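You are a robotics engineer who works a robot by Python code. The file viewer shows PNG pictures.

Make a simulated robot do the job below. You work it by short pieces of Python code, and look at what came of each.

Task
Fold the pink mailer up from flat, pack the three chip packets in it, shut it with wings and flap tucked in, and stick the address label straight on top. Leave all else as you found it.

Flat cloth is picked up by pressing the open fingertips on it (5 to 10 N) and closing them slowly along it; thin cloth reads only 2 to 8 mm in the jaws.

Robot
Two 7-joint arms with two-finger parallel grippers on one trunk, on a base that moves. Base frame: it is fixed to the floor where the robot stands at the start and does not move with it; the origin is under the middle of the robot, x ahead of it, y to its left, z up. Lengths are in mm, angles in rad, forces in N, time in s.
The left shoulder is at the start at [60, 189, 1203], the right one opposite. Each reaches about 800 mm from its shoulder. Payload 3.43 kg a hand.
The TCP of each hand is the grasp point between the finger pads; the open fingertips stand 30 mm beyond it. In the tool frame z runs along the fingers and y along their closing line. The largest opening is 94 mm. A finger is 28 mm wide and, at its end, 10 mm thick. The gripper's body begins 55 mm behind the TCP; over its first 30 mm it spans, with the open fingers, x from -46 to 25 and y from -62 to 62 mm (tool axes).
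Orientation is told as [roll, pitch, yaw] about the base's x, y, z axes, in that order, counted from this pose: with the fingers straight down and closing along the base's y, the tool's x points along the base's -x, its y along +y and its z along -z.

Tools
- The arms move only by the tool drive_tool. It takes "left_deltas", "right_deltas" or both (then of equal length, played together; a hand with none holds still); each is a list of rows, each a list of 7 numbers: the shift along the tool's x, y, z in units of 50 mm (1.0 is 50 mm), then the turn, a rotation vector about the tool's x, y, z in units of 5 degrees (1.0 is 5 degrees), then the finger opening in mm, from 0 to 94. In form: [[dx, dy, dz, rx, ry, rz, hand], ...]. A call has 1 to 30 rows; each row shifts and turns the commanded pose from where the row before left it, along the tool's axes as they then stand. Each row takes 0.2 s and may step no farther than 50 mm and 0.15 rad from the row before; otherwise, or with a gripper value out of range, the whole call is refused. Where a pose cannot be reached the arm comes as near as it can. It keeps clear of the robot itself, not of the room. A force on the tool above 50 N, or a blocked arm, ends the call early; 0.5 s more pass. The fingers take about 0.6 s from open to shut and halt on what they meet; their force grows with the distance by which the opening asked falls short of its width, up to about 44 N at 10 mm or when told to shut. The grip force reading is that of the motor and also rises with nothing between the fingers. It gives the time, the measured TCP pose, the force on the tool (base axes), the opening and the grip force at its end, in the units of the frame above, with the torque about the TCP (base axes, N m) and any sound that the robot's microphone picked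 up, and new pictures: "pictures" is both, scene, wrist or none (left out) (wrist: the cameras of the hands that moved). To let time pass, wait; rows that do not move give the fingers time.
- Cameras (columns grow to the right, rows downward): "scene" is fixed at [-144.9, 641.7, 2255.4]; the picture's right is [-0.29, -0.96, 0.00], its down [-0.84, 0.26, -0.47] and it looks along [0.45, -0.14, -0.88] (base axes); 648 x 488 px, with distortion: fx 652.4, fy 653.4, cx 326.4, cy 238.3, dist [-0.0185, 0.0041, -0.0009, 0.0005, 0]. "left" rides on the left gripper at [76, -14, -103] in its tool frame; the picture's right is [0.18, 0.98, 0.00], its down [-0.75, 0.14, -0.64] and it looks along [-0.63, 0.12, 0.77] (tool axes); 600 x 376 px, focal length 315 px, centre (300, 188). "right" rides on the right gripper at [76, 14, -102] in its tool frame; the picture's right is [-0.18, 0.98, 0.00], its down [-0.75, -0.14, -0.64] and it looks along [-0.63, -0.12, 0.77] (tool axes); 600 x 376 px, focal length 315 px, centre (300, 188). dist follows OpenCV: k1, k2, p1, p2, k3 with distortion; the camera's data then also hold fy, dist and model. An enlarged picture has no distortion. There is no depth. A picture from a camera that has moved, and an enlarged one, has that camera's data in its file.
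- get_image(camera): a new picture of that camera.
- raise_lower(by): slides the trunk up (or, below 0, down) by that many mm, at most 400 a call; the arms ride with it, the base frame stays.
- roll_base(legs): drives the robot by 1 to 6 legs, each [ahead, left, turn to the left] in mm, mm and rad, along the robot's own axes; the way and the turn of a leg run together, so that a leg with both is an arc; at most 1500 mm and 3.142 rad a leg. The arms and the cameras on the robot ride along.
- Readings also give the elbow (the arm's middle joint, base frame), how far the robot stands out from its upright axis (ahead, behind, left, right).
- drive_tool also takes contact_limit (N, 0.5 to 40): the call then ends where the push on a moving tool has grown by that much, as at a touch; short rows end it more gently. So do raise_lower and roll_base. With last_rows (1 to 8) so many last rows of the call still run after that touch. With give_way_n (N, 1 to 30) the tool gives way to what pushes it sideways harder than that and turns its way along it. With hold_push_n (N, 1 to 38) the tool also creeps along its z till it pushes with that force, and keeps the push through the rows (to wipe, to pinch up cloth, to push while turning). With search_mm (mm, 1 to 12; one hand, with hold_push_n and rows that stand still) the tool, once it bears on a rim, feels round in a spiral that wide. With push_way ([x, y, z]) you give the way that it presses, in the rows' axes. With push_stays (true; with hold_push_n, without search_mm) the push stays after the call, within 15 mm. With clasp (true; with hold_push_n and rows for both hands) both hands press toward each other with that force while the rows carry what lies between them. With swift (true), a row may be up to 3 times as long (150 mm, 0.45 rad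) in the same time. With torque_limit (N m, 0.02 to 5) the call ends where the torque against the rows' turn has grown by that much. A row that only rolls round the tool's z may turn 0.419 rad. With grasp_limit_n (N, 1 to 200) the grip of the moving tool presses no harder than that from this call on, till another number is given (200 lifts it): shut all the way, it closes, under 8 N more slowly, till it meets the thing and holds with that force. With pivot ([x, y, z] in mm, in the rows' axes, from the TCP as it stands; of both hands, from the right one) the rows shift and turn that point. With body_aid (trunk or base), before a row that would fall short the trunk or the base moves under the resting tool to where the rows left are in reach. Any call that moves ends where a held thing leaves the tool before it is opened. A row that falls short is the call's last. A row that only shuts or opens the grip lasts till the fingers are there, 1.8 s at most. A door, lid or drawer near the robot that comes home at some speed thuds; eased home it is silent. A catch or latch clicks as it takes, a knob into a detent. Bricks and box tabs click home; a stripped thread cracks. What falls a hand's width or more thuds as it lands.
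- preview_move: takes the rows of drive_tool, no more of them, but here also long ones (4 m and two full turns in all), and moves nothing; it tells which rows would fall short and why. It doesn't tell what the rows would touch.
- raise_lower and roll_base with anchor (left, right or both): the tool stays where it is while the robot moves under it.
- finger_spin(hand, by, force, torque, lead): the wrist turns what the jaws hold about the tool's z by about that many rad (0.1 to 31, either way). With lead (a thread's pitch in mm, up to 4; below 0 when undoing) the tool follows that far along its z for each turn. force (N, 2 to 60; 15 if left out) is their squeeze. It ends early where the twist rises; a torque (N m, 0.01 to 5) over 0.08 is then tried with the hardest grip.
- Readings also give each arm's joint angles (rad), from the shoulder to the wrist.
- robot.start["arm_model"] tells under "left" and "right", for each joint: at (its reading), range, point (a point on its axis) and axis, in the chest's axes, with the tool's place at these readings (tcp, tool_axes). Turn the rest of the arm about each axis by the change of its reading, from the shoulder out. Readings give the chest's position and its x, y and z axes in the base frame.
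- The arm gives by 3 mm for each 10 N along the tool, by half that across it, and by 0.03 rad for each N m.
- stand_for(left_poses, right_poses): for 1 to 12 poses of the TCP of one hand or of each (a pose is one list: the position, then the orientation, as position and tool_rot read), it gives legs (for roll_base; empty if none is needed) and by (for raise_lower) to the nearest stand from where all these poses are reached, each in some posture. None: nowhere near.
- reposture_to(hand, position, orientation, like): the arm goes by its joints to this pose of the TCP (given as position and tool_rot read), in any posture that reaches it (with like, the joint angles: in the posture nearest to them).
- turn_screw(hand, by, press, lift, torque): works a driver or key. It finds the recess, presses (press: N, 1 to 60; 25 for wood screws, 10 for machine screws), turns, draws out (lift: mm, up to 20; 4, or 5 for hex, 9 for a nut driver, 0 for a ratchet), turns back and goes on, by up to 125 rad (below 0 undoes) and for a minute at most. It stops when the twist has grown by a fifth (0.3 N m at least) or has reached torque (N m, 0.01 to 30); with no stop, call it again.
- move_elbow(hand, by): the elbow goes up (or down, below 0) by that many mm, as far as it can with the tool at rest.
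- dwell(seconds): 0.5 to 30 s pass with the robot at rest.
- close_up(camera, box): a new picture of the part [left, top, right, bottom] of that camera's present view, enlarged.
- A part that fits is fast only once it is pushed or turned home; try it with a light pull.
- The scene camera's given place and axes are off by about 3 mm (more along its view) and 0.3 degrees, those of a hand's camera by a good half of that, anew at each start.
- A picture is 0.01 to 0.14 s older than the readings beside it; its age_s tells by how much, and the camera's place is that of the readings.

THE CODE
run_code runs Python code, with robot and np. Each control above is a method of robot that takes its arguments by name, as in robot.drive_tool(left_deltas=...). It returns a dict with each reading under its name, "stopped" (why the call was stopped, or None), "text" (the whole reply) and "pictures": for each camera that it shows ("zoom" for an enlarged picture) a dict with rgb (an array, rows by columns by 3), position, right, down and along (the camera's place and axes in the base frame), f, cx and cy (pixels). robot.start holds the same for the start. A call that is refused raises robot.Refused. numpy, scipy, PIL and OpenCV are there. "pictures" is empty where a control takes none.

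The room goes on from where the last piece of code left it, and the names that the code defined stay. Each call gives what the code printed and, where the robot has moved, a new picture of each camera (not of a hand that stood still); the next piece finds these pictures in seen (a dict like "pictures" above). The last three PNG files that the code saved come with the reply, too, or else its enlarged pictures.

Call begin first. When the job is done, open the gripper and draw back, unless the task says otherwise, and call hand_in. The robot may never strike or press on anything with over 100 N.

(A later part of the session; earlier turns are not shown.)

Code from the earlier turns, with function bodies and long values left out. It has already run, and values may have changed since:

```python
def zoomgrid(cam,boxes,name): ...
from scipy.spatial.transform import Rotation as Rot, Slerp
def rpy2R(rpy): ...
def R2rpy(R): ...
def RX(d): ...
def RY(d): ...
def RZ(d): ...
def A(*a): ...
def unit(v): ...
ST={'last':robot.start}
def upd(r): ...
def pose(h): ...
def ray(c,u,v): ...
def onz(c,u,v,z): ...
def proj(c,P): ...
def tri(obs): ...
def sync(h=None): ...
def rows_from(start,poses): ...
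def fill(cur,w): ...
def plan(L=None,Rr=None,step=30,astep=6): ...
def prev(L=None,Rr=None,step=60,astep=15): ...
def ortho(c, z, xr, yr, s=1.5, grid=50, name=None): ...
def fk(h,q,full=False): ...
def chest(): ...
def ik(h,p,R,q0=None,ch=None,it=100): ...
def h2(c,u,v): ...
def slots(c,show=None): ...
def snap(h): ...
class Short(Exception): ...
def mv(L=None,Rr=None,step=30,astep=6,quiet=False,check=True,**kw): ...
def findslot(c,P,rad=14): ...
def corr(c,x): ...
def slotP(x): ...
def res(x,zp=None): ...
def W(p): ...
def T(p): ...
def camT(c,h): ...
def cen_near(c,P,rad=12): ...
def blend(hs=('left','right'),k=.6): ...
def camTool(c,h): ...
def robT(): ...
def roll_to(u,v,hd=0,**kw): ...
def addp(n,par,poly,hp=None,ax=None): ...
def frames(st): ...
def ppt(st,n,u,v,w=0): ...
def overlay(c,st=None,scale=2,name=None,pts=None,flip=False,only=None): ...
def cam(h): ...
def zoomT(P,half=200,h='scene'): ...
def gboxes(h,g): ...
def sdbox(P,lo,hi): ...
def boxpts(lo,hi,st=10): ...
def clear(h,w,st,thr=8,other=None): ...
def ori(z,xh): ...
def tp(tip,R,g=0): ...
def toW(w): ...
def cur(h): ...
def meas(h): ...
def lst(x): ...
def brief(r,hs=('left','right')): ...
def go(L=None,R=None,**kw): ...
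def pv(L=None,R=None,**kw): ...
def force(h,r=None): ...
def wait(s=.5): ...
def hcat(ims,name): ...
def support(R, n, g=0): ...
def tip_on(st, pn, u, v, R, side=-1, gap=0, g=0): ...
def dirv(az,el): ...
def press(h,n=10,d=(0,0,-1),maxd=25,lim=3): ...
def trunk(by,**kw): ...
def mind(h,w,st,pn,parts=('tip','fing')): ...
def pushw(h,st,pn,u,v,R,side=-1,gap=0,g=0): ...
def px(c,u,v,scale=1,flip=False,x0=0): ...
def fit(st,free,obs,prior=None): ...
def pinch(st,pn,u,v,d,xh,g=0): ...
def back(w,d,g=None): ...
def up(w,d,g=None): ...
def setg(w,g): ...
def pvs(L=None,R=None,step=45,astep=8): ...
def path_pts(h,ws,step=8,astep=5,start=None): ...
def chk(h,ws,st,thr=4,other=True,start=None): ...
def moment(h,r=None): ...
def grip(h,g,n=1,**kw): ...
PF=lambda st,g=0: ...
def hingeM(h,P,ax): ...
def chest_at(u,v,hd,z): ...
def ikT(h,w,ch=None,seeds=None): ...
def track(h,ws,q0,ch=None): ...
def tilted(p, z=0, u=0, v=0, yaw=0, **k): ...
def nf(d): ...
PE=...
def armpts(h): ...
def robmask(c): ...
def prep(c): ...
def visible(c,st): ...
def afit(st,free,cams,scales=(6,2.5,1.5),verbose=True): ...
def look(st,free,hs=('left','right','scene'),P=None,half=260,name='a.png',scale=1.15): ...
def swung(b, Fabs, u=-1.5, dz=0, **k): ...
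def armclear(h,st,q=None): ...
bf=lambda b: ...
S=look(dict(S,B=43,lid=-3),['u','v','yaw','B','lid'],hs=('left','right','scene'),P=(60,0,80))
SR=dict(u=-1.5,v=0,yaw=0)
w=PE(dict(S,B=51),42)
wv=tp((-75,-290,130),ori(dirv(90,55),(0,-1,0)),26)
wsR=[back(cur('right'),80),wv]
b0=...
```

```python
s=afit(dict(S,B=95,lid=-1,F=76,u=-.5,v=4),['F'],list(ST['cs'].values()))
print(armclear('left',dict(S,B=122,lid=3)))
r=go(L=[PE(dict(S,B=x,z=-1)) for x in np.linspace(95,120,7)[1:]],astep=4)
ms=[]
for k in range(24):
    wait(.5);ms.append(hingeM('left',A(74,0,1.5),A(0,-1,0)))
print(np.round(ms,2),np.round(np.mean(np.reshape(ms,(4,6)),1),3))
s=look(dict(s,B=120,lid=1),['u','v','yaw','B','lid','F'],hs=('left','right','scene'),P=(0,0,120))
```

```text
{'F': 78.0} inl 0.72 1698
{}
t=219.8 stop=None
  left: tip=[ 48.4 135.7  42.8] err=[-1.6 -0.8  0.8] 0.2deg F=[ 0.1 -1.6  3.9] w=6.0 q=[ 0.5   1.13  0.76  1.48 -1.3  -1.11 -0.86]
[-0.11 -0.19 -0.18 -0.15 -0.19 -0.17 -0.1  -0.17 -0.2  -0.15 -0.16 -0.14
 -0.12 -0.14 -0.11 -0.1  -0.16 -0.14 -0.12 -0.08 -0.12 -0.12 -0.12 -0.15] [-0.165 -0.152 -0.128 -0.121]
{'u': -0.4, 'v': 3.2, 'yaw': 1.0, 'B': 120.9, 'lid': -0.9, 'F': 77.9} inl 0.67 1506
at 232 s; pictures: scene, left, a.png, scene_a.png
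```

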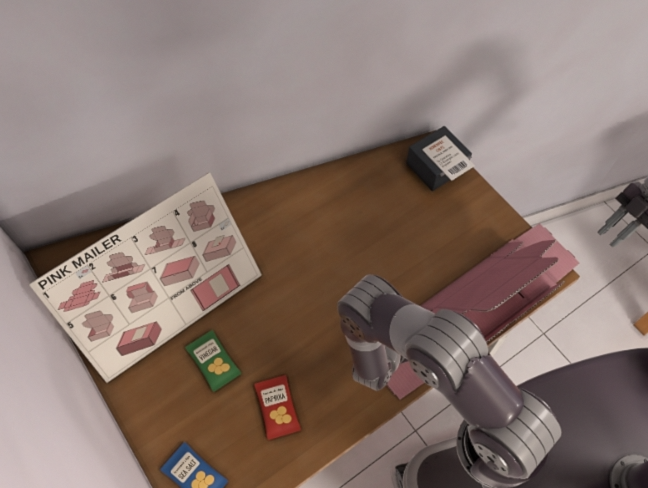

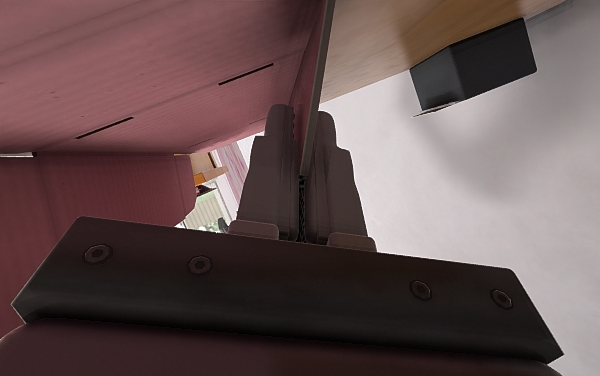

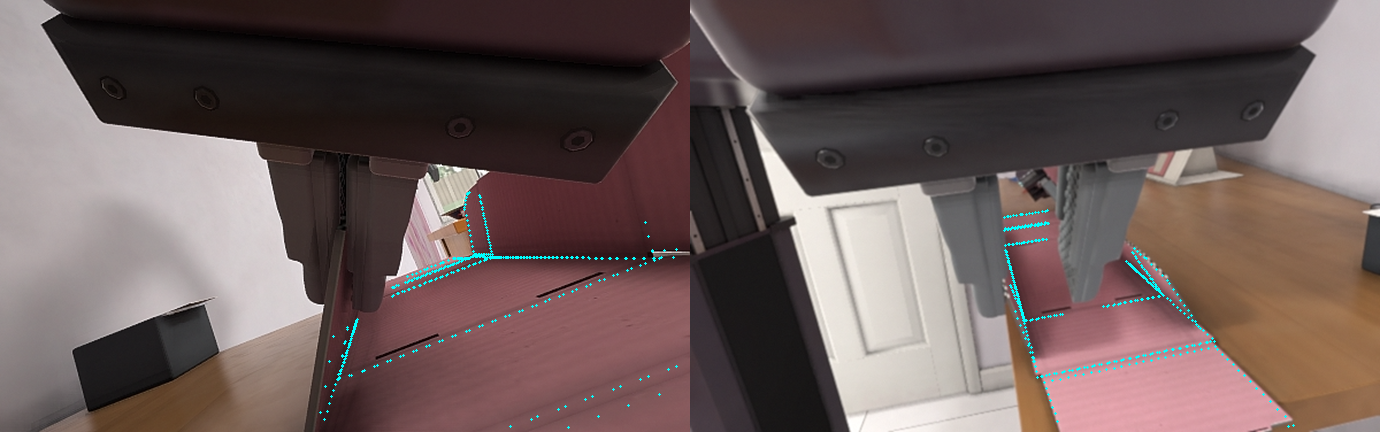

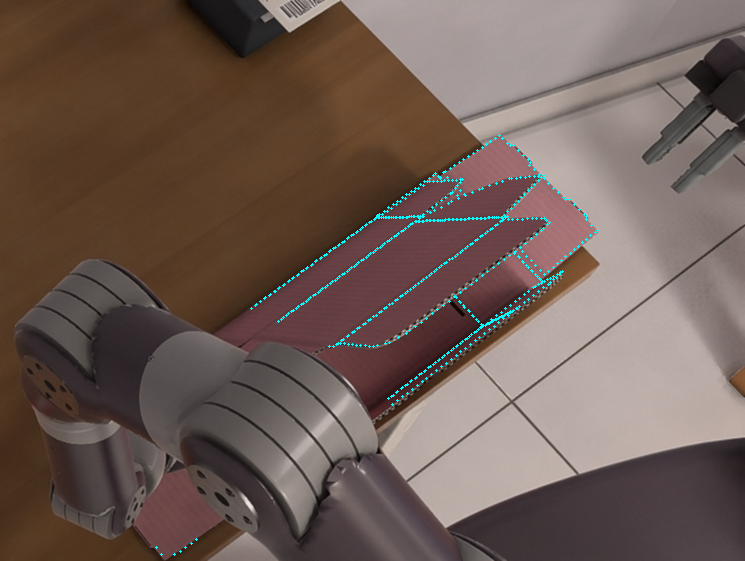

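```python
ms=[]
for k in range(18):
    wait(.5);ms.append(hingeM('left',A(74,0,1.5),A(0,-1,0)))
print(np.round(np.mean(np.reshape(ms,(3,6)),1),3))
r=go(L=[PE(dict(S,B=x,z=0)) for x in np.linspace(120,93,7)[1:]],astep=4)
grip('left',60,3)
S2=look(dict(s,B=92,lid=-1),['u','v','yaw','B','lid','F'],hs=('left','right','scene'),P=(0,0,120))
wait(10)
S2=look(S2,['B','lid','F'],hs=('left','right','scene'),P=(0,0,120))
```

```text
[-0.137 -0.137 -0.133]
t=244.0 stop=None
  left: tip=[ 68.3 135.6  48.3] err=[-3.1 -0.9 -1.1] 0.3deg F=[ 0.7 -0.9 -1.2] w=6.0 q=[ 0.46  1.18  0.5   1.46 -1.67 -0.98 -0.06]
t=245.3 stop=None
  left: tip=[ 68.2 135.5  48.3] err=[-3.2 -1.1 -1. ] 0.6deg F=[-0.   0.1 -0.2] w=60.2 q=[ 0.46  1.18  0.5   1.46 -1.67 -0.97 -0.06]
{'u': -3.8, 'v': 7.1, 'yaw': -1.0, 'B': 93.6, 'lid': -1.0, 'F': 81.1} inl 0.75 1838
{'B': 93.4, 'lid': -0.8, 'F': 81.1} inl 0.74 1836
at 255 s; pictures: scene, left, a.png, scene_a.png
```

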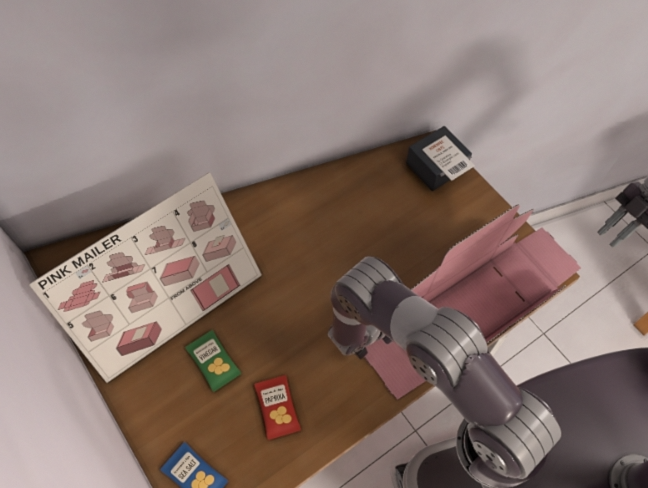

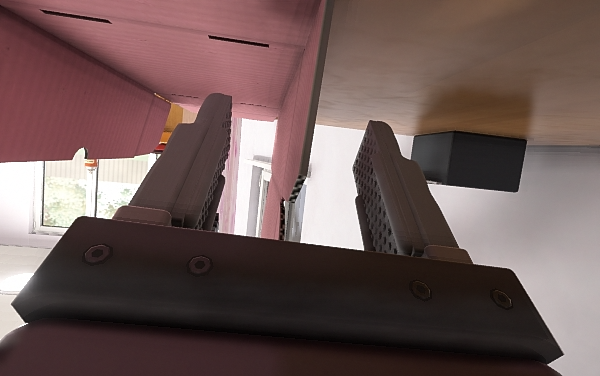

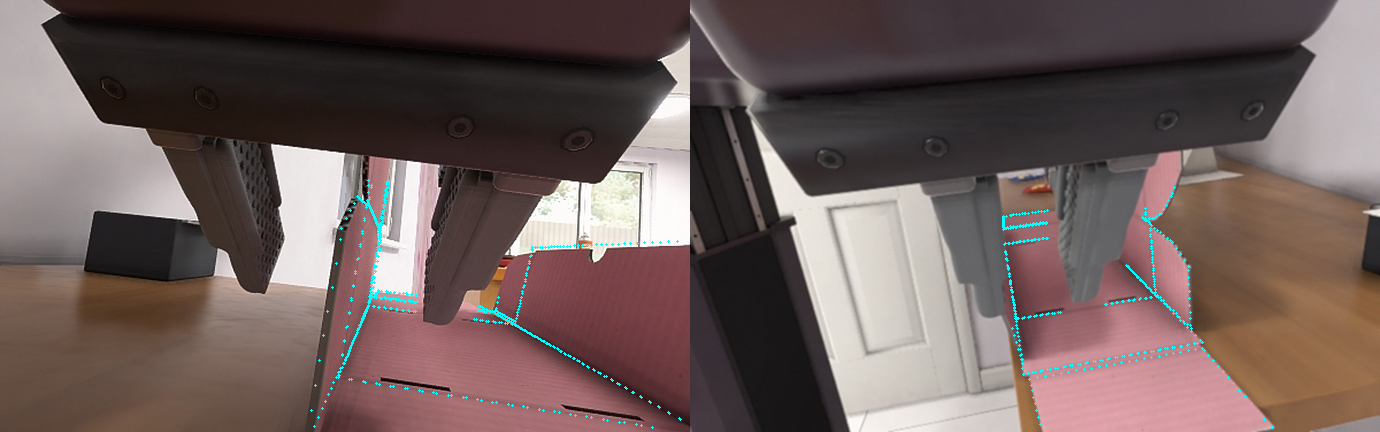

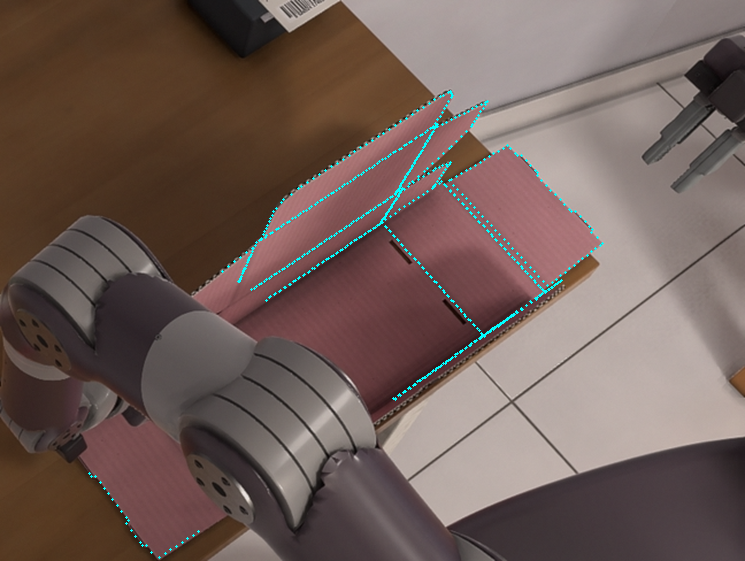

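```python
grip('left',0,2,quiet=True)
go(L=[PE(dict(S,B=x,z=0)) for x in(90,87,85,85,87,89)],quiet=True)
grip('left',50,3,quiet=True)
go(L=[back(cur('left'),90)],step=15);blend()
S=look(dict(S2,u=-3,v=3,yaw=0,B=90,F=79),['u','v','yaw','B','lid','F'],hs=('left','right','scene'),P=(0,0,120))
a=42;PD=(np.cos(np.radians(a)),np.sin(np.radians(a)))
PF=lambda st,g=0:pinch(st,'F',-112,-72,PD,(0,-1),g)
IGN=('F',)
for f in(79,100,120):print(f,nf(clear('right',PF(dict(S,F=f)),dict(S,F=f),20,cur('left'))))
w=PF(S,30);print(chk('right',[back(w,80),w],S,6),pvs(R=[back(w,80),w,PF(dict(S,F=100)),PF(dict(S,F=120))]))
```

```text
t=260.8 stop=None
  left: tip=[ 73.5 209.4 100.2] err=[-2.1 -1.8  0.5] 0.3deg F=[ 0.3 -0.2 -0.1] w=50.7 q=[ 0.65  1.07  0.41  1.54 -1.98 -1.02  0.16]
{'u': -3.3, 'v': 7.9, 'yaw': -0.5, 'B': 89.0, 'lid': -0.5, 'F': 77.7} inl 0.75 2020
79 {'fbase+:F': 16.2, 'fbase-:F': 16.2, 'tip+:eFR': 7.0, 'fing+:eFR': -1.5, 'fbase+:eFR': 1.8, 'tip-:eFR': 7.0, 'fing-:eFR': -1.5, 'fbase-:eFR': 1.8, 'body:eFR': 6.4}
100 {'fbase+:F': 16.2, 'fbase-:F': 16.2, 'tip+:eFR': 7.0, 'fing+:eFR': -1.5, 'fbase+:eFR': 1.8, 'tip-:eFR': 7.0, 'fing-:eFR': -1.5, 'fbase-:eFR': 1.8, 'body:eFR': 6.4}
120 {'tip-:base': 18.4, 'fbase+:F': 16.2, 'fbase-:F': 16.2, 'tip+:eFR': 7.0, 'fing+:eFR': -1.5, 'fbase+:eFR': 1.8, 'tip-:eFR': 7.0, 'fing-:eFR': -1.5, 'fbase-:eFR': 1.8, 'body:eFR': 6.4, 'body:wR': 17.7, 'body2:wR': 9.9, 'wrist:wR': 5.7}
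{} ok
at 261 s; pictures: scene, left, a.png, scene_a.png
```

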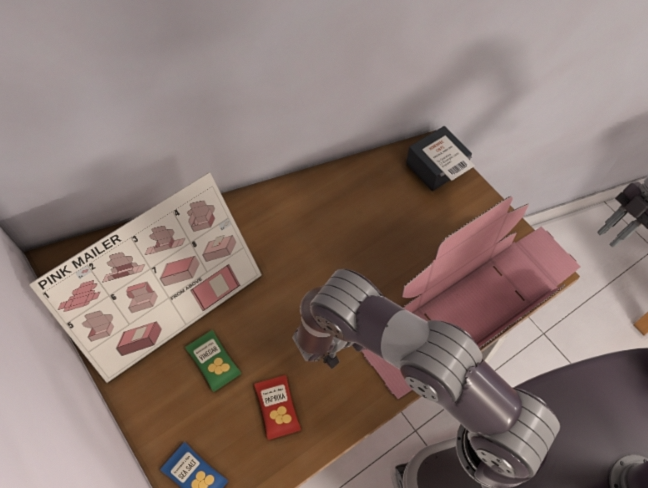

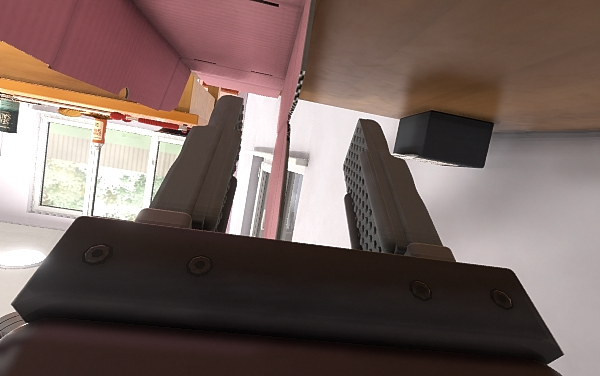

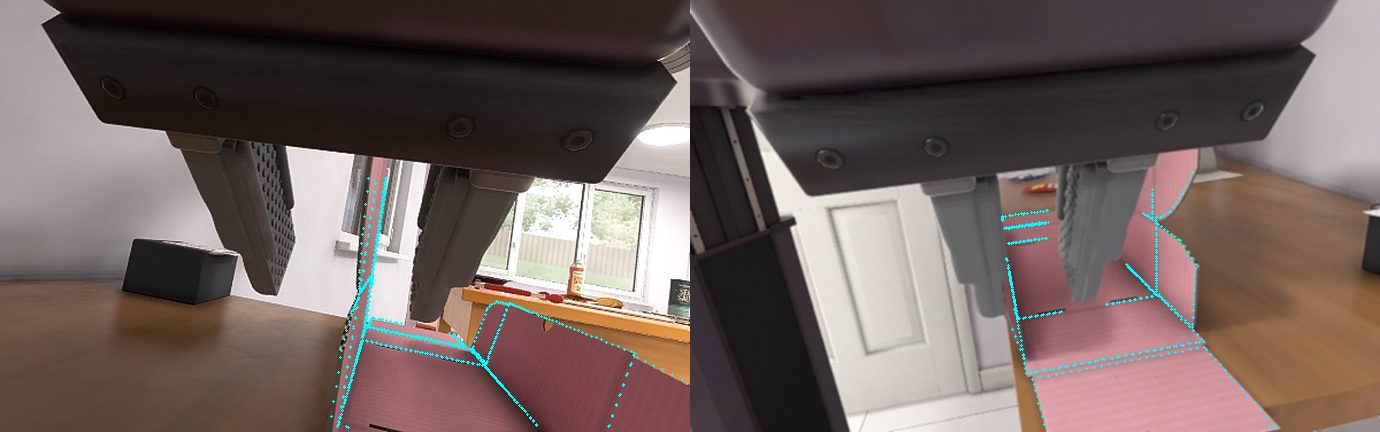

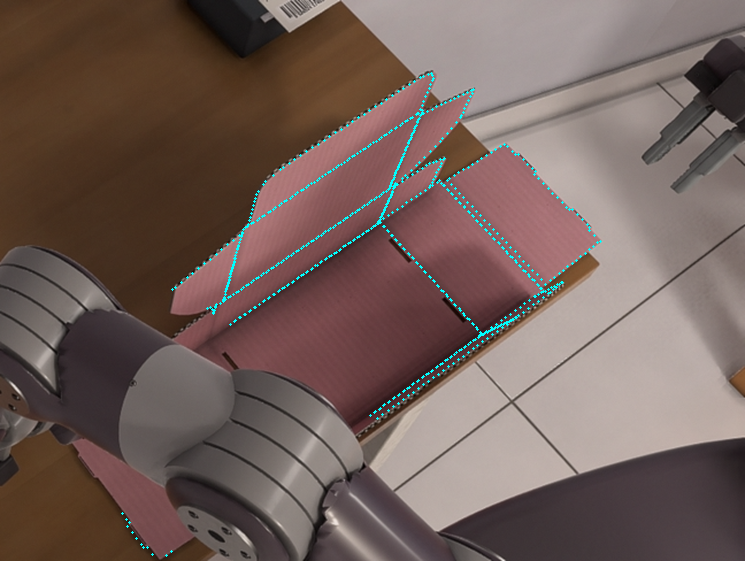

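```python
PF=lambda st,g=0:pinch(st,'F',-112,-66,PD,(0,-1),g)
w=PF(S,30)
go(R=[back(w,80)]);blend(('right',));go(R=[w,w],step=15)
grip('right',0,2)
go(R=[PF(dict(S,F=f,z=-1)) for f in np.linspace(S['F'],118,9)[1:]],astep=4)
s=look(dict(S,F=118),[],hs=('left','scene'),P=(0,0,120))
wait(20);print(hingeM('right',A(-77,0,1.5),A(0,1,0)))
go(R=[PF(dict(S,F=f,z=-.5)) for f in np.linspace(118,90,7)[1:]],astep=4)
grip('right',40,3)
S=look(dict(S,F=90),['u','v','yaw','B','lid','F'],hs=('left','scene'),P=(0,0,120),name='b.png')
```

```text
t=262.8 stop=None
  right: tip=[ -98.1 -110.6   96.3] err=[ 1.1  0.2 -0.4] 0.3deg F=[ 0.4 -0.  -0.5] w=30.0 q=[ 0.34  1.02  0.25  1.92 -1.93 -0.74 -0.38]
t=265.2 stop=None
  right: tip=[-83.6 -58.8  37.8] err=[ 2.3 -1.4 -0.8] 0.1deg F=[-0.2  0.1 -0.3] w=30.0 q=[ 0.17  1.17  0.33  1.79 -1.66 -0.73 -0.54]
t=265.9 stop=None
  right: tip=[-83.9 -58.7  38.1] err=[ 2.1 -1.3 -0.5] 0.2deg F=[ 0.1  0.2 -0. ] w=7.1 q=[ 0.17  1.17  0.33  1.79 -1.66 -0.73 -0.54]
t=269.5 stop=None
  right: tip=[-61.1 -58.3  34.8] err=[-1.1 -0.6  0.9] 0.4deg F=[ 0.3 -0.5  0.4] w=7.1 q=[ 0.02  1.49 -0.03  1.38 -2.51 -1.08  0.9 ]
-0.13107600327164604
t=292.1 stop=None
  right: tip=[-80.  -56.4  37.9] err=[-2.1  1.1 -1. ] 0.2deg F=[-0.1  0.6  0.4] w=7.1 q=[ 0.11  1.22  0.21  1.74 -1.96 -0.72 -0.03]
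t=293.1 stop=None
  right: tip=[-80.3 -56.6  38.3] err=[-2.3  1.  -0.6] 0.4deg F=[-0.2  0.3  0. ] w=39.9 q=[ 0.11  1.22  0.21  1.74 -1.97 -0.72 -0.03]
{'u': -4.8, 'v': 7.4, 'yaw': -1.0, 'B': 91.2, 'lid': 0.0, 'F': 91.5} inl 0.78 1351
at 293 s; pictures: scene, right, scene_a.png, b.png, scene_b.png
```

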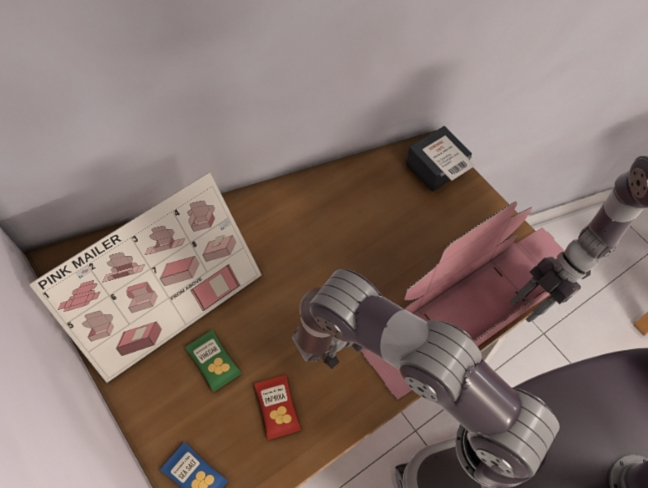

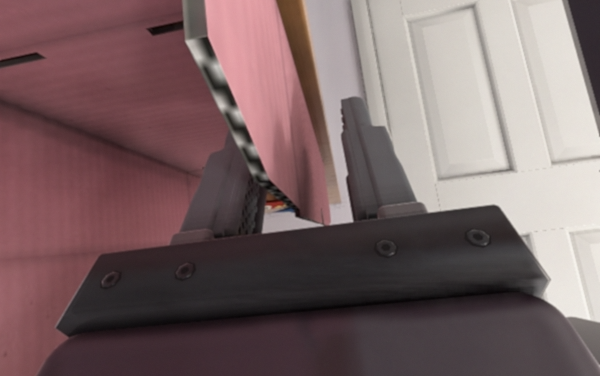

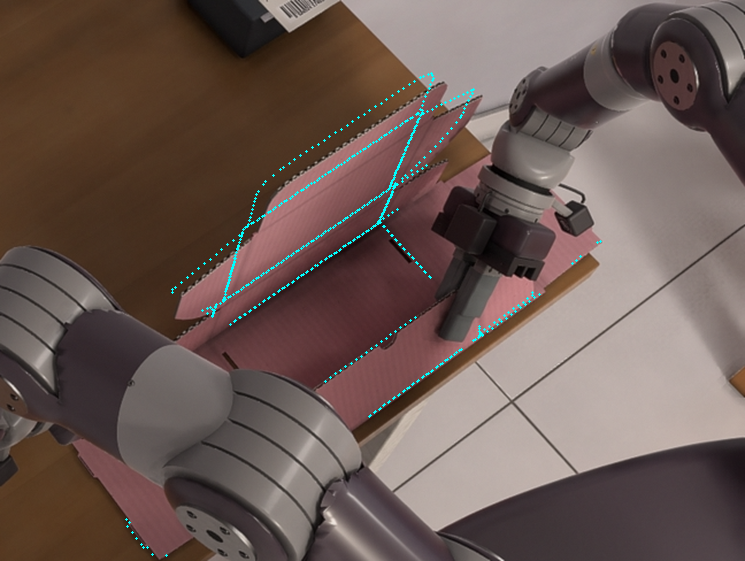

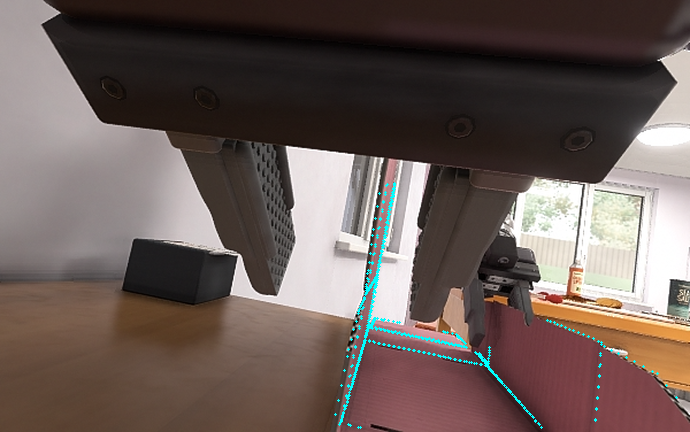

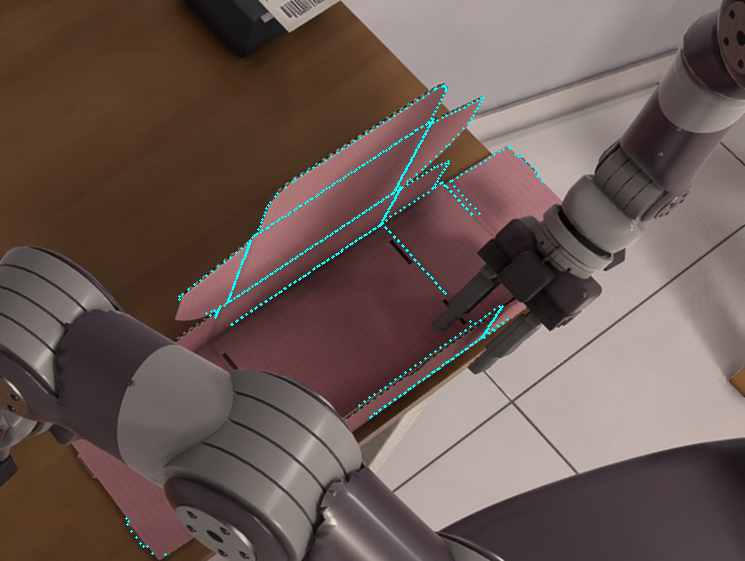

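```python
grip('right',0,2)
S.update(v=6.5,yaw=-.7,B=91,F=90.5,lid=0)
def slerpR(R1,R2,t): return R1@Rot.from_rotvec(t*Rot.from_matrix(R1.T@R2).as_rotvec()).as_matrix()
def ear_path(h,st,pn,uf,vf,Ra,Rb,e0=0,e1=116,n=12,gap0=14):
    out=[pushw(h,dict(st,**{pn:e0}),pn,uf,vf,Ra,gap=gap0)]
    es=np.linspace(e0,e1,n+1)
    for e in es: out.append(pushw(h,dict(st,**{pn:e}),pn,uf,vf,slerpR(Ra,Rb,(e-e0)/(e1-e0))))
    return out,np.r_[e0,es]
Ra=ori((-.15,-.68,-.72),(-1,0,0));Rb=ori((.3,-.6,-.74),(-1,0,0))
wsB,es=ear_path('left',S,'eBL',118,163,Ra,Rb)
for w,e in zip(wsB,es):print(round(e),np.round(w[0]+30*w[1][:,2]),clear('left',w,dict(S,eBL=e),12,cur('right')))
pre=[tp((100,235,85),Ra,0),wsB[0]]
print(chk('left',pre,S,6),pvs(L=pre+wsB))
```

```text
t=293.9 stop=None
  right: tip=[-80.1 -56.8  38.1] err=[-2.2  0.7 -0.8] 0.4deg F=[ 0.1  0.2 -0.1] w=6.6 q=[ 0.11  1.22  0.21  1.74 -1.97 -0.72 -0.03]
0 [ 99. 166.  45.] {}
0 [ 85. 166.  45.] {'tip+:eBL': -0.6, 'fing+:eBL': 5.3, 'tip-:eBL': -0.3, 'fing-:eBL': 5.4, 'body:wL': 3.3}
10 [ 76. 172.  40.] {'tip+:eBL': 0.6, 'fing+:eBL': 9.6, 'tip-:eBL': -0.1, 'fing-:eBL': 7.1, 'body:wL': 4.2}
19 [ 68. 172.  39.] {'tip+:eBL': 1.6, 'tip-:eBL': -0.2, 'fing-:eBL': 8.3, 'body:wL': 3.9}
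29 [ 59. 169.  39.] {'tip+:eBL': 2.8, 'tip-:eBL': -0.1, 'fing-:eBL': 9.3, 'body:wL': 1.3}
39 [ 52. 165.  39.] {'tip+:eBL': 3.9, 'tip-:eBL': -0.1, 'fing-:eBL': 10.3, 'body:wL': -2.6}
48 [ 45. 160.  39.] {'tip+:eBL': 5.0, 'tip-:eBL': -0.0, 'fing-:eBL': 11.3, 'body:wL': -7.3}
58 [ 40. 153.  40.] {'tip+:eBL': 5.7, 'tip-:eBL': -0.1, 'body:wL': -10.9, 'body2:wL': 8.3}
68 [ 35. 146.  40.] {'tip+:eBL': 6.1, 'tip-:eBL': -0.1, 'body:wL': -3.6, 'body2:wL': 1.5}
77 [ 32. 138.  40.] {'tip+:eBL': 6.5, 'tip-:eBL': -0.2, 'body:wL': 2.4, 'body2:wL': 6.9}
87 [ 30. 130.  41.] {'tip+:eBL': 6.9, 'tip-:eBL': -0.3, 'body:wL': 8.5}
97 [ 22. 121.  40.] {'tip+:eBL': 7.3, 'tip-:eBL': -0.2}
106 [ 11. 110.  37.] {'tip+:eBL': 6.9, 'tip-:eBL': -0.7}
116 [ 10. 100.  36.] {'tip+:eBL': 6.2, 'tip-:eBL': 0.2}
{} ok
at 294 s; pictures: scene, right
```

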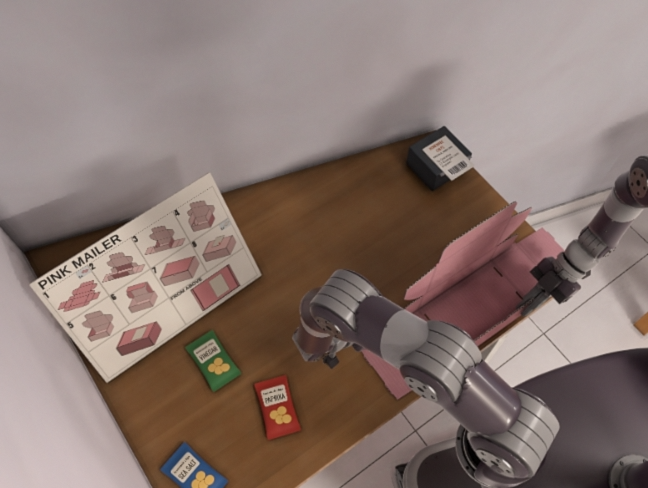

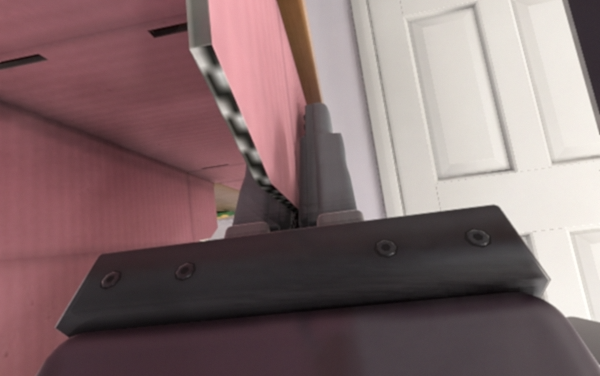

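```python
def keyR(keys,e):
    for (e0,R0_),(e1,R1_) in zip(keys,keys[1:]):
        if e<=e1: return slerpR(R0_,R1_,max(0,(e-e0)/(e1-e0)))
    return keys[-1][1]
def ear_path(h,st,pn,uf,vf,keys,e0=0,e1=116,n=12,gap0=14):
    out=[pushw(h,dict(st,**{pn:e0}),pn,uf,vf,keys[0][1],gap=gap0)]
    es=np.linspace(e0,e1,n+1)
    for e in es: out.append(pushw(h,dict(st,**{pn:e}),pn,uf,vf,keyR(keys,e)))
    return out,np.r_[e0,es]
def KB(s): return [(0,ori((-.1,-.8*s,-.59),(-1,0,0))),(50,ori((.2,-.8*s,-.56),(-1,0,0))),(116,ori((.27,-.66*s,-.7),(-1,0,.1)))]
wsB,es=ear_path('left',S,'eBL',118,160,KB(1));IGN=('eBL',)
for w,e in zip(wsB,es):print(round(e),np.round(w[0]+30*w[1][:,2]),nf(clear('left',w,dict(S,eBL=e),15,cur('right'))))
pre=[tp((100,235,85),wsB[0][1],0),wsB[0]]
print(chk('left',pre,S,6),pvs(L=pre+wsB))
```

```text
0 [ 99. 163.  46.] {}
0 [ 85. 164.  46.] {}
10 [ 77. 168.  41.] {}
19 [ 70. 169.  39.] {}
29 [ 61. 166.  39.] {}
39 [ 54. 163.  39.] {}
48 [ 47. 158.  39.] {}
58 [ 42. 152.  39.] {'body:wL': 9.1}
68 [ 38. 145.  39.] {'body:wL': 2.8}
77 [ 35. 138.  39.] {'body:wL': 5.8}
87 [ 33. 130.  40.] {'body:wL': 7.9}
97 [ 30. 122.  39.] {'body:wL': 11.6}
106 [ 18. 110.  38.] {}
116 [ 13. 101.  37.] {}
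{} ok
at 294 s; pictures: scene
```

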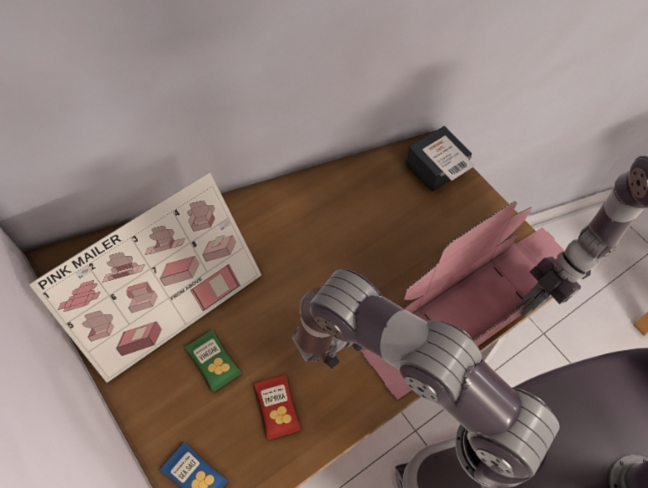

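```python
def KB(s): return [(0,ori((-.1,-.8*s,-.59),(-1,0,0))),(55,ori((.32,-.78*s,-.54),(-1,0,0))),(116,ori((.33,-.66*s,-.67),(-1,0,.1)))]
wsB,es=ear_path('left',S,'eBL',118,160,KB(1))
print([nf(clear('left',w,dict(S,eBL=e),12,cur('right'))) for w,e in zip(wsB,es)])
go(L=pre);blend(('left',))
go(L=wsB[1:8],step=8,astep=4)
ca=cam('left')
go(L=wsB[8:],step=8,astep=4);brief(ST['last'],('right',))
s=look(dict(S,eBL=116),['eBL','B'],hs=('left','right'))
```

```text
[{}, {}, {}, {}, {}, {}, {}, {}, {}, {}, {}, {}, {}, {}]
t=298.0 stop=None
  left: tip=[ 99.4 164.   45.2] err=[ 0.6  0.5 -0.9] 0.5deg F=[ 0.5 -0.1  0.9] w=0.1 q=[ 0.49  1.35  0.21  1.39 -1.99 -1.01  1.87]
t=301.2 stop=None
  left: tip=[ 44.8 156.9  40.3] err=[2.7 3.8 0.4] 1.1deg F=[10.4 11.1  3.7] w=0.1 q=[ 0.54  1.18  0.61  1.68 -1.2  -1.09  0.98]
t=303.7 stop=stopped in row 11 (left hand): the force on the tool passed its limit at 51 N (the readings are from after the stop); the commanded pose is now the measured one
  left: tip=[ 43.  126.2  48.3] err=[27.3 25.5 11.2] 3.8deg F=[4.9 5.4 1. ] w=0.4 q=[ 0.3   1.04  0.68  1.79 -0.81 -1.1   0.9 ]
  TEXT: stops so far: 1, the hardest at 51 N
t=303.7 stop=stopped in row 11 (left hand): the force on the tool passed its limit at 51 N (the readings are from after the stop); the commanded pose is now the measured one
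  right: tip=[-89.4 -65.9  41.5] err=[-10.   -8.6   2.3] 3.0deg F=[-6.3 -5.9 -1.4] w=7.1 q=[ 0.13  1.23  0.18  1.73 -2.09 -0.74  0.06]
  TEXT: stops so far: 1, the hardest at 51 N
{'eBL': 92.5, 'B': 88.4} inl 0.18 409
at 304 s; hardest force stop 51 N; pictures: scene, right, left, a.png
```

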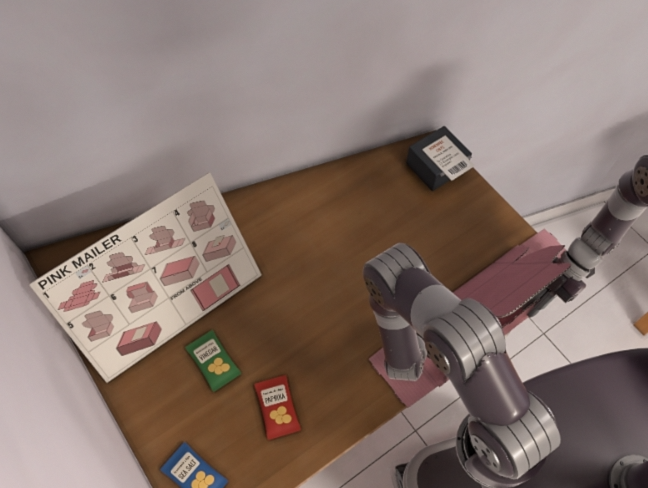

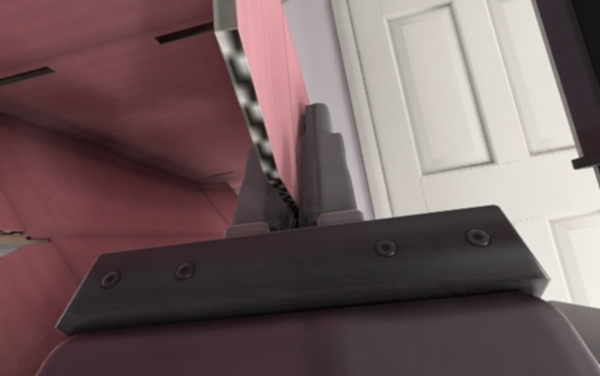

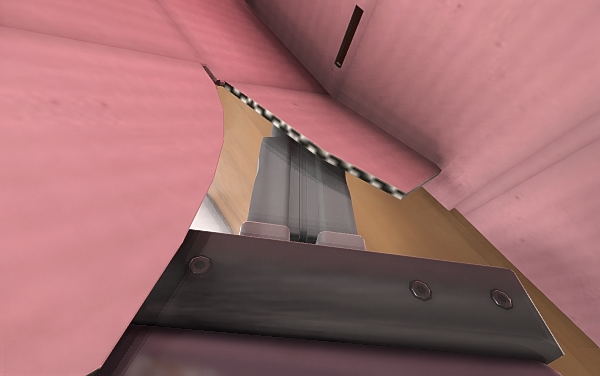

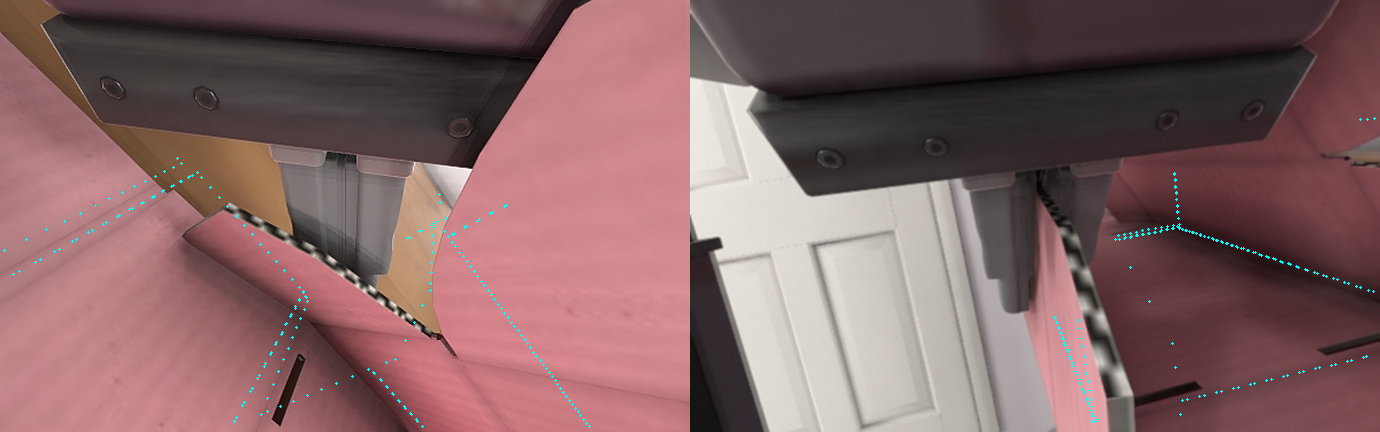

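```python
cl,cr=ST['cs']['left'],ST['cs']['right']
s=fit(dict(S,B=120,eBL=10,u=-12,v=0),['u','v','yaw','B','eBL'],[((cl,349,36),'base',(39,106.7)),((cl,440,171),'eBL',(77.5,180)),((cl,405,195),'eBL',(137,180)),((cl,325,156),'eBL',(150,156)),((cl,221,82),'eBL',(153,111)),((cr,185,30),'base',(39,-106.7)),((cr,10,79),'base',(-39,-106.7))][:5])
s=look(s,['u','v','yaw','B','eBL','lid','wL'],hs=('left','right','scene'),P=(0,0,100))
hcat([overlay(ca,dict(S,eBL=50),1.3)],'b.png')
print(clear('left',meas('left'),s,15))
```

```text
{'u': -4.5, 'v': -5.5, 'yaw': 7.5, 'B': 119.2, 'eBL': 4.9} res mm [ 1.1 -0.3  0.1 -0.1 -2.8 -0.6 -0.  -0.7  5.8  0.8]
{'u': -15.5, 'v': 2.4, 'yaw': 1.1, 'B': 105.9, 'eBL': 18.7, 'lid': -3.3, 'wL': 66.3} inl 0.57 834
{'tip+:B': 9.8, 'tip-:B': 2.2, 'tip+:eBL': -4.9, 'fing+:eBL': -7.6, 'tip-:eBL': -6.4, 'fing-:eBL': -5.4, 'body:wL': 12.1}
at 304 s; pictures: a.png, scene_a.png, b.png
```

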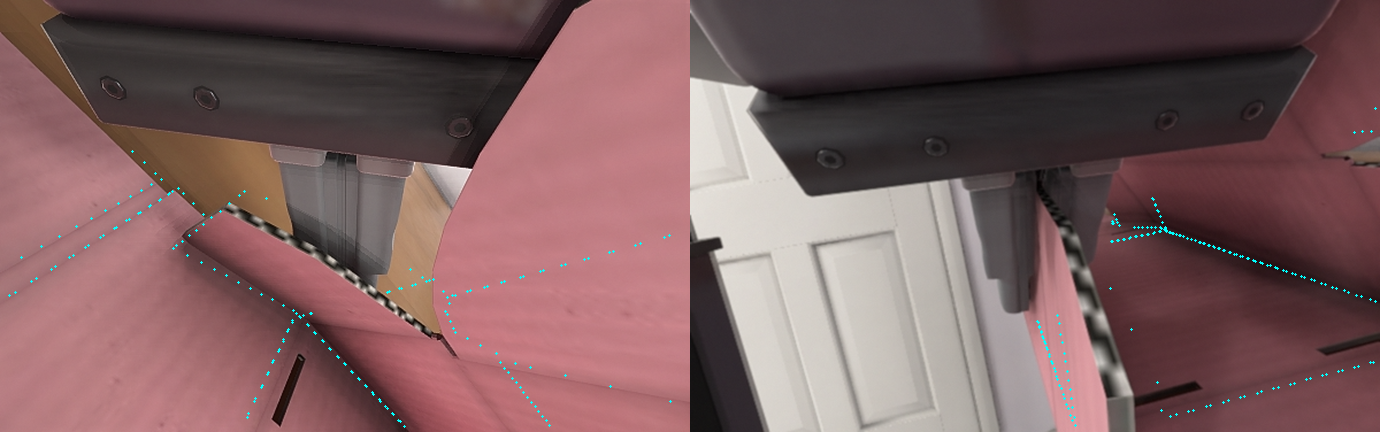

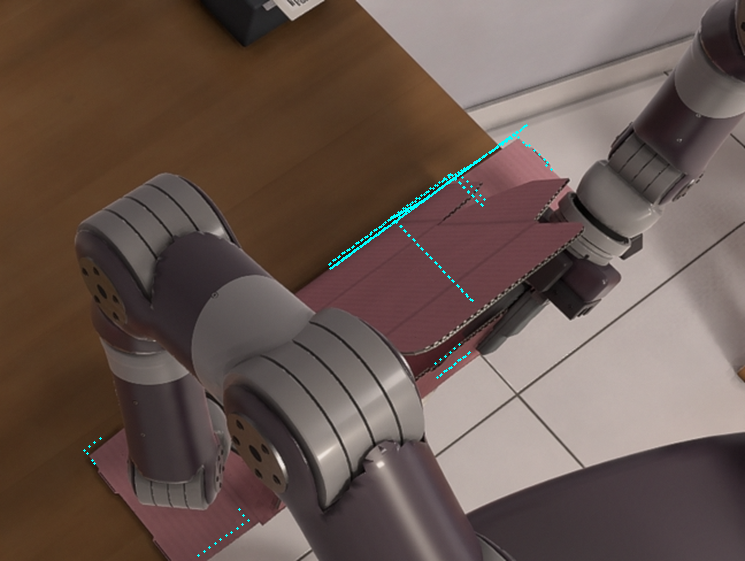

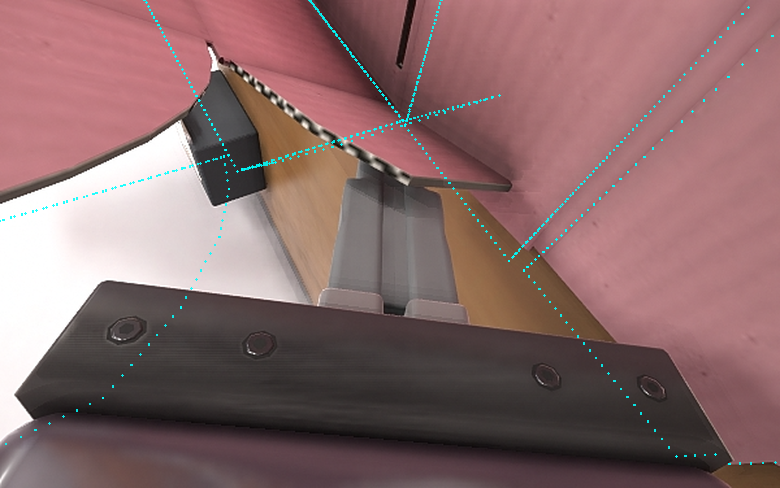

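```python
c0=cur('left')
ws=[tp((50,150,48),wsB[7][1],0),tp((58,165,44),wsB[5][1],0),tp((75,172,44),wsB[3][1],0),tp((95,172,48),wsB[1][1],0),tp((110,200,62),wsB[0][1],0),tp((110,240,90),wsB[0][1],0)]
for w in ws:
    r=go(L=w,step=6,astep=3,contact_limit=12,quiet=True);print(np.round(force('left'),1),np.round(force('right'),1))
    if r['stopped']:break
wait(2)
s=look(dict(S,u=-12,v=-2,yaw=0,B=100,eBL=3),['u','v','yaw','B','lid'],hs=('left','right','scene'),P=(0,0,100))
```

```text
[ 1.1 -0.6  0.9] [-0.2  1.3 -0.2]
[0.9 1.2 1.2] [ 0.3 -0.9 -0.7]
[ 0.9 -0.5  0.2] [ 0.6 -0.1 -0.1]
[-0.6 -0.1 -0.5] [-0.4  0.4  0.4]
[ 0.2  0.2 -0.7] [ 0.7 -0.1 -0.4]
[-0.3 -0.7 -0.2] [-0.7 -0.1 -0.9]
{'u': -14.6, 'v': 5.4, 'yaw': -0.3, 'B': 99.2, 'lid': -1.4} inl 0.7 905
at 316 s; pictures: scene, left, a.png, scene_a.png
```

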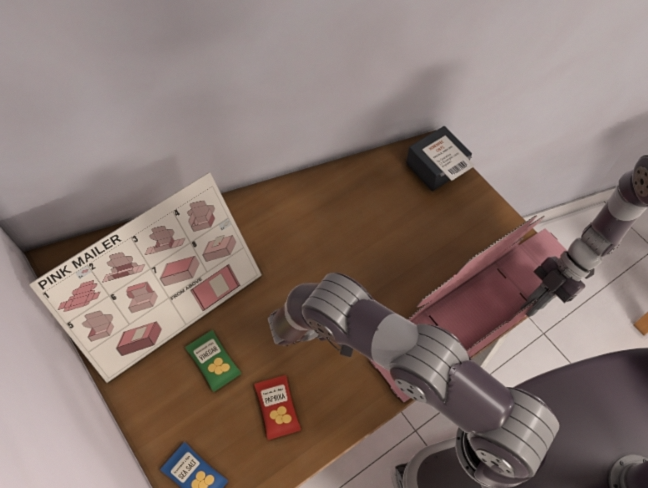

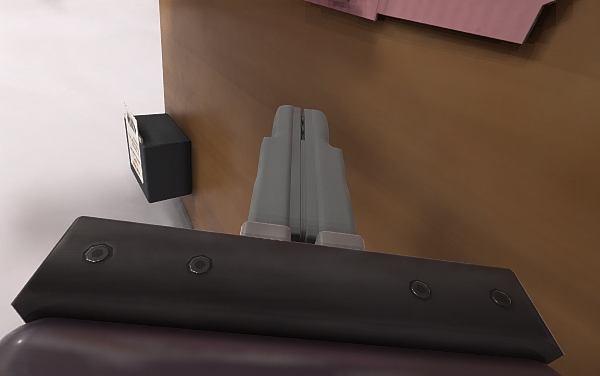

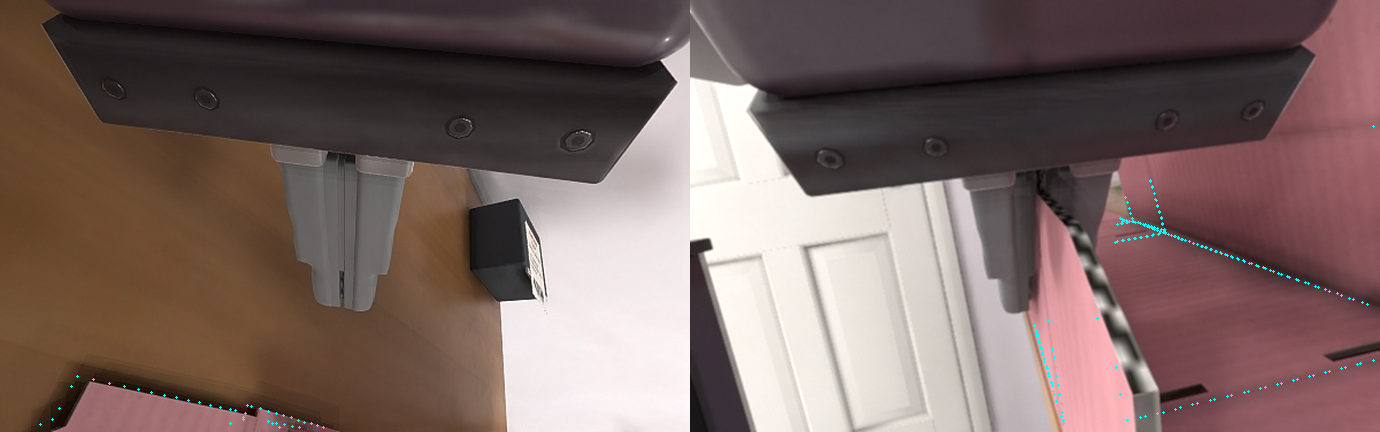

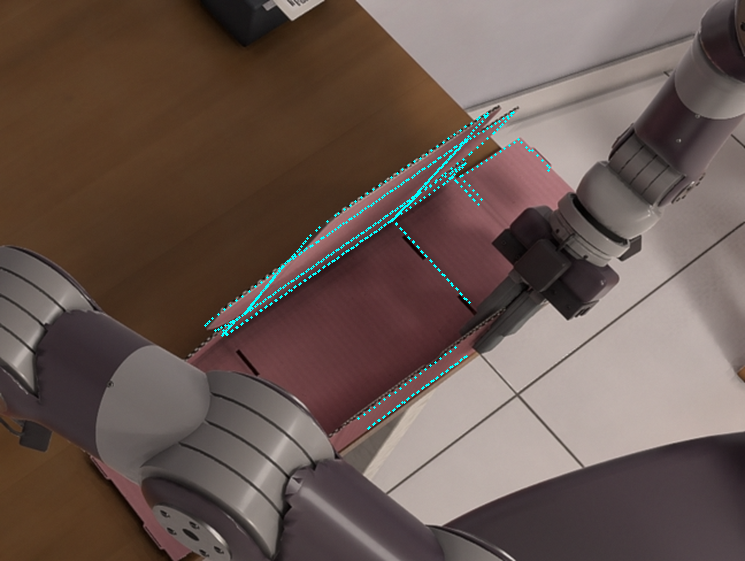

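```python
grip('right',30,2,quiet=True)
a=34;ED=(-np.sin(np.radians(a)),-np.cos(np.radians(a)))
s=dict(s,F=90)
wpre=back(PE(s,50),95)
ws=[tp((100,250,110),wsB[0][1],0),wpre]
print(chk('left',ws,s,8),pvs(L=ws))
go(L=ws,step=20);blend()
S=look(s,['u','v','yaw','B','lid','F','eBL'],hs=('left','right','scene'),P=(0,0,100))
print(meas('right')[0]+30*meas('right')[1][:,2])
```

```text
{} ok
t=321.1 stop=None
  left: tip=[ 36.1 216.1  98.4] err=[-2.8 -1.5 -2.2] 0.6deg F=[ 0.4 -0.  -0.1] w=49.9 q=[ 0.74  0.95  0.64  1.62 -1.81 -0.98 -0.26]
  TEXT: stops so far: 1, the hardest at 51 N
{'u': -14.8, 'v': 4.9, 'yaw': -0.2, 'B': 98.3, 'lid': 0.5, 'F': 93.5, 'eBL': 5.1} inl 0.72 1702
[-86.712 -64.714  40.533]
at 321 s; pictures: scene, right, left, a.png, scene_a.png
```

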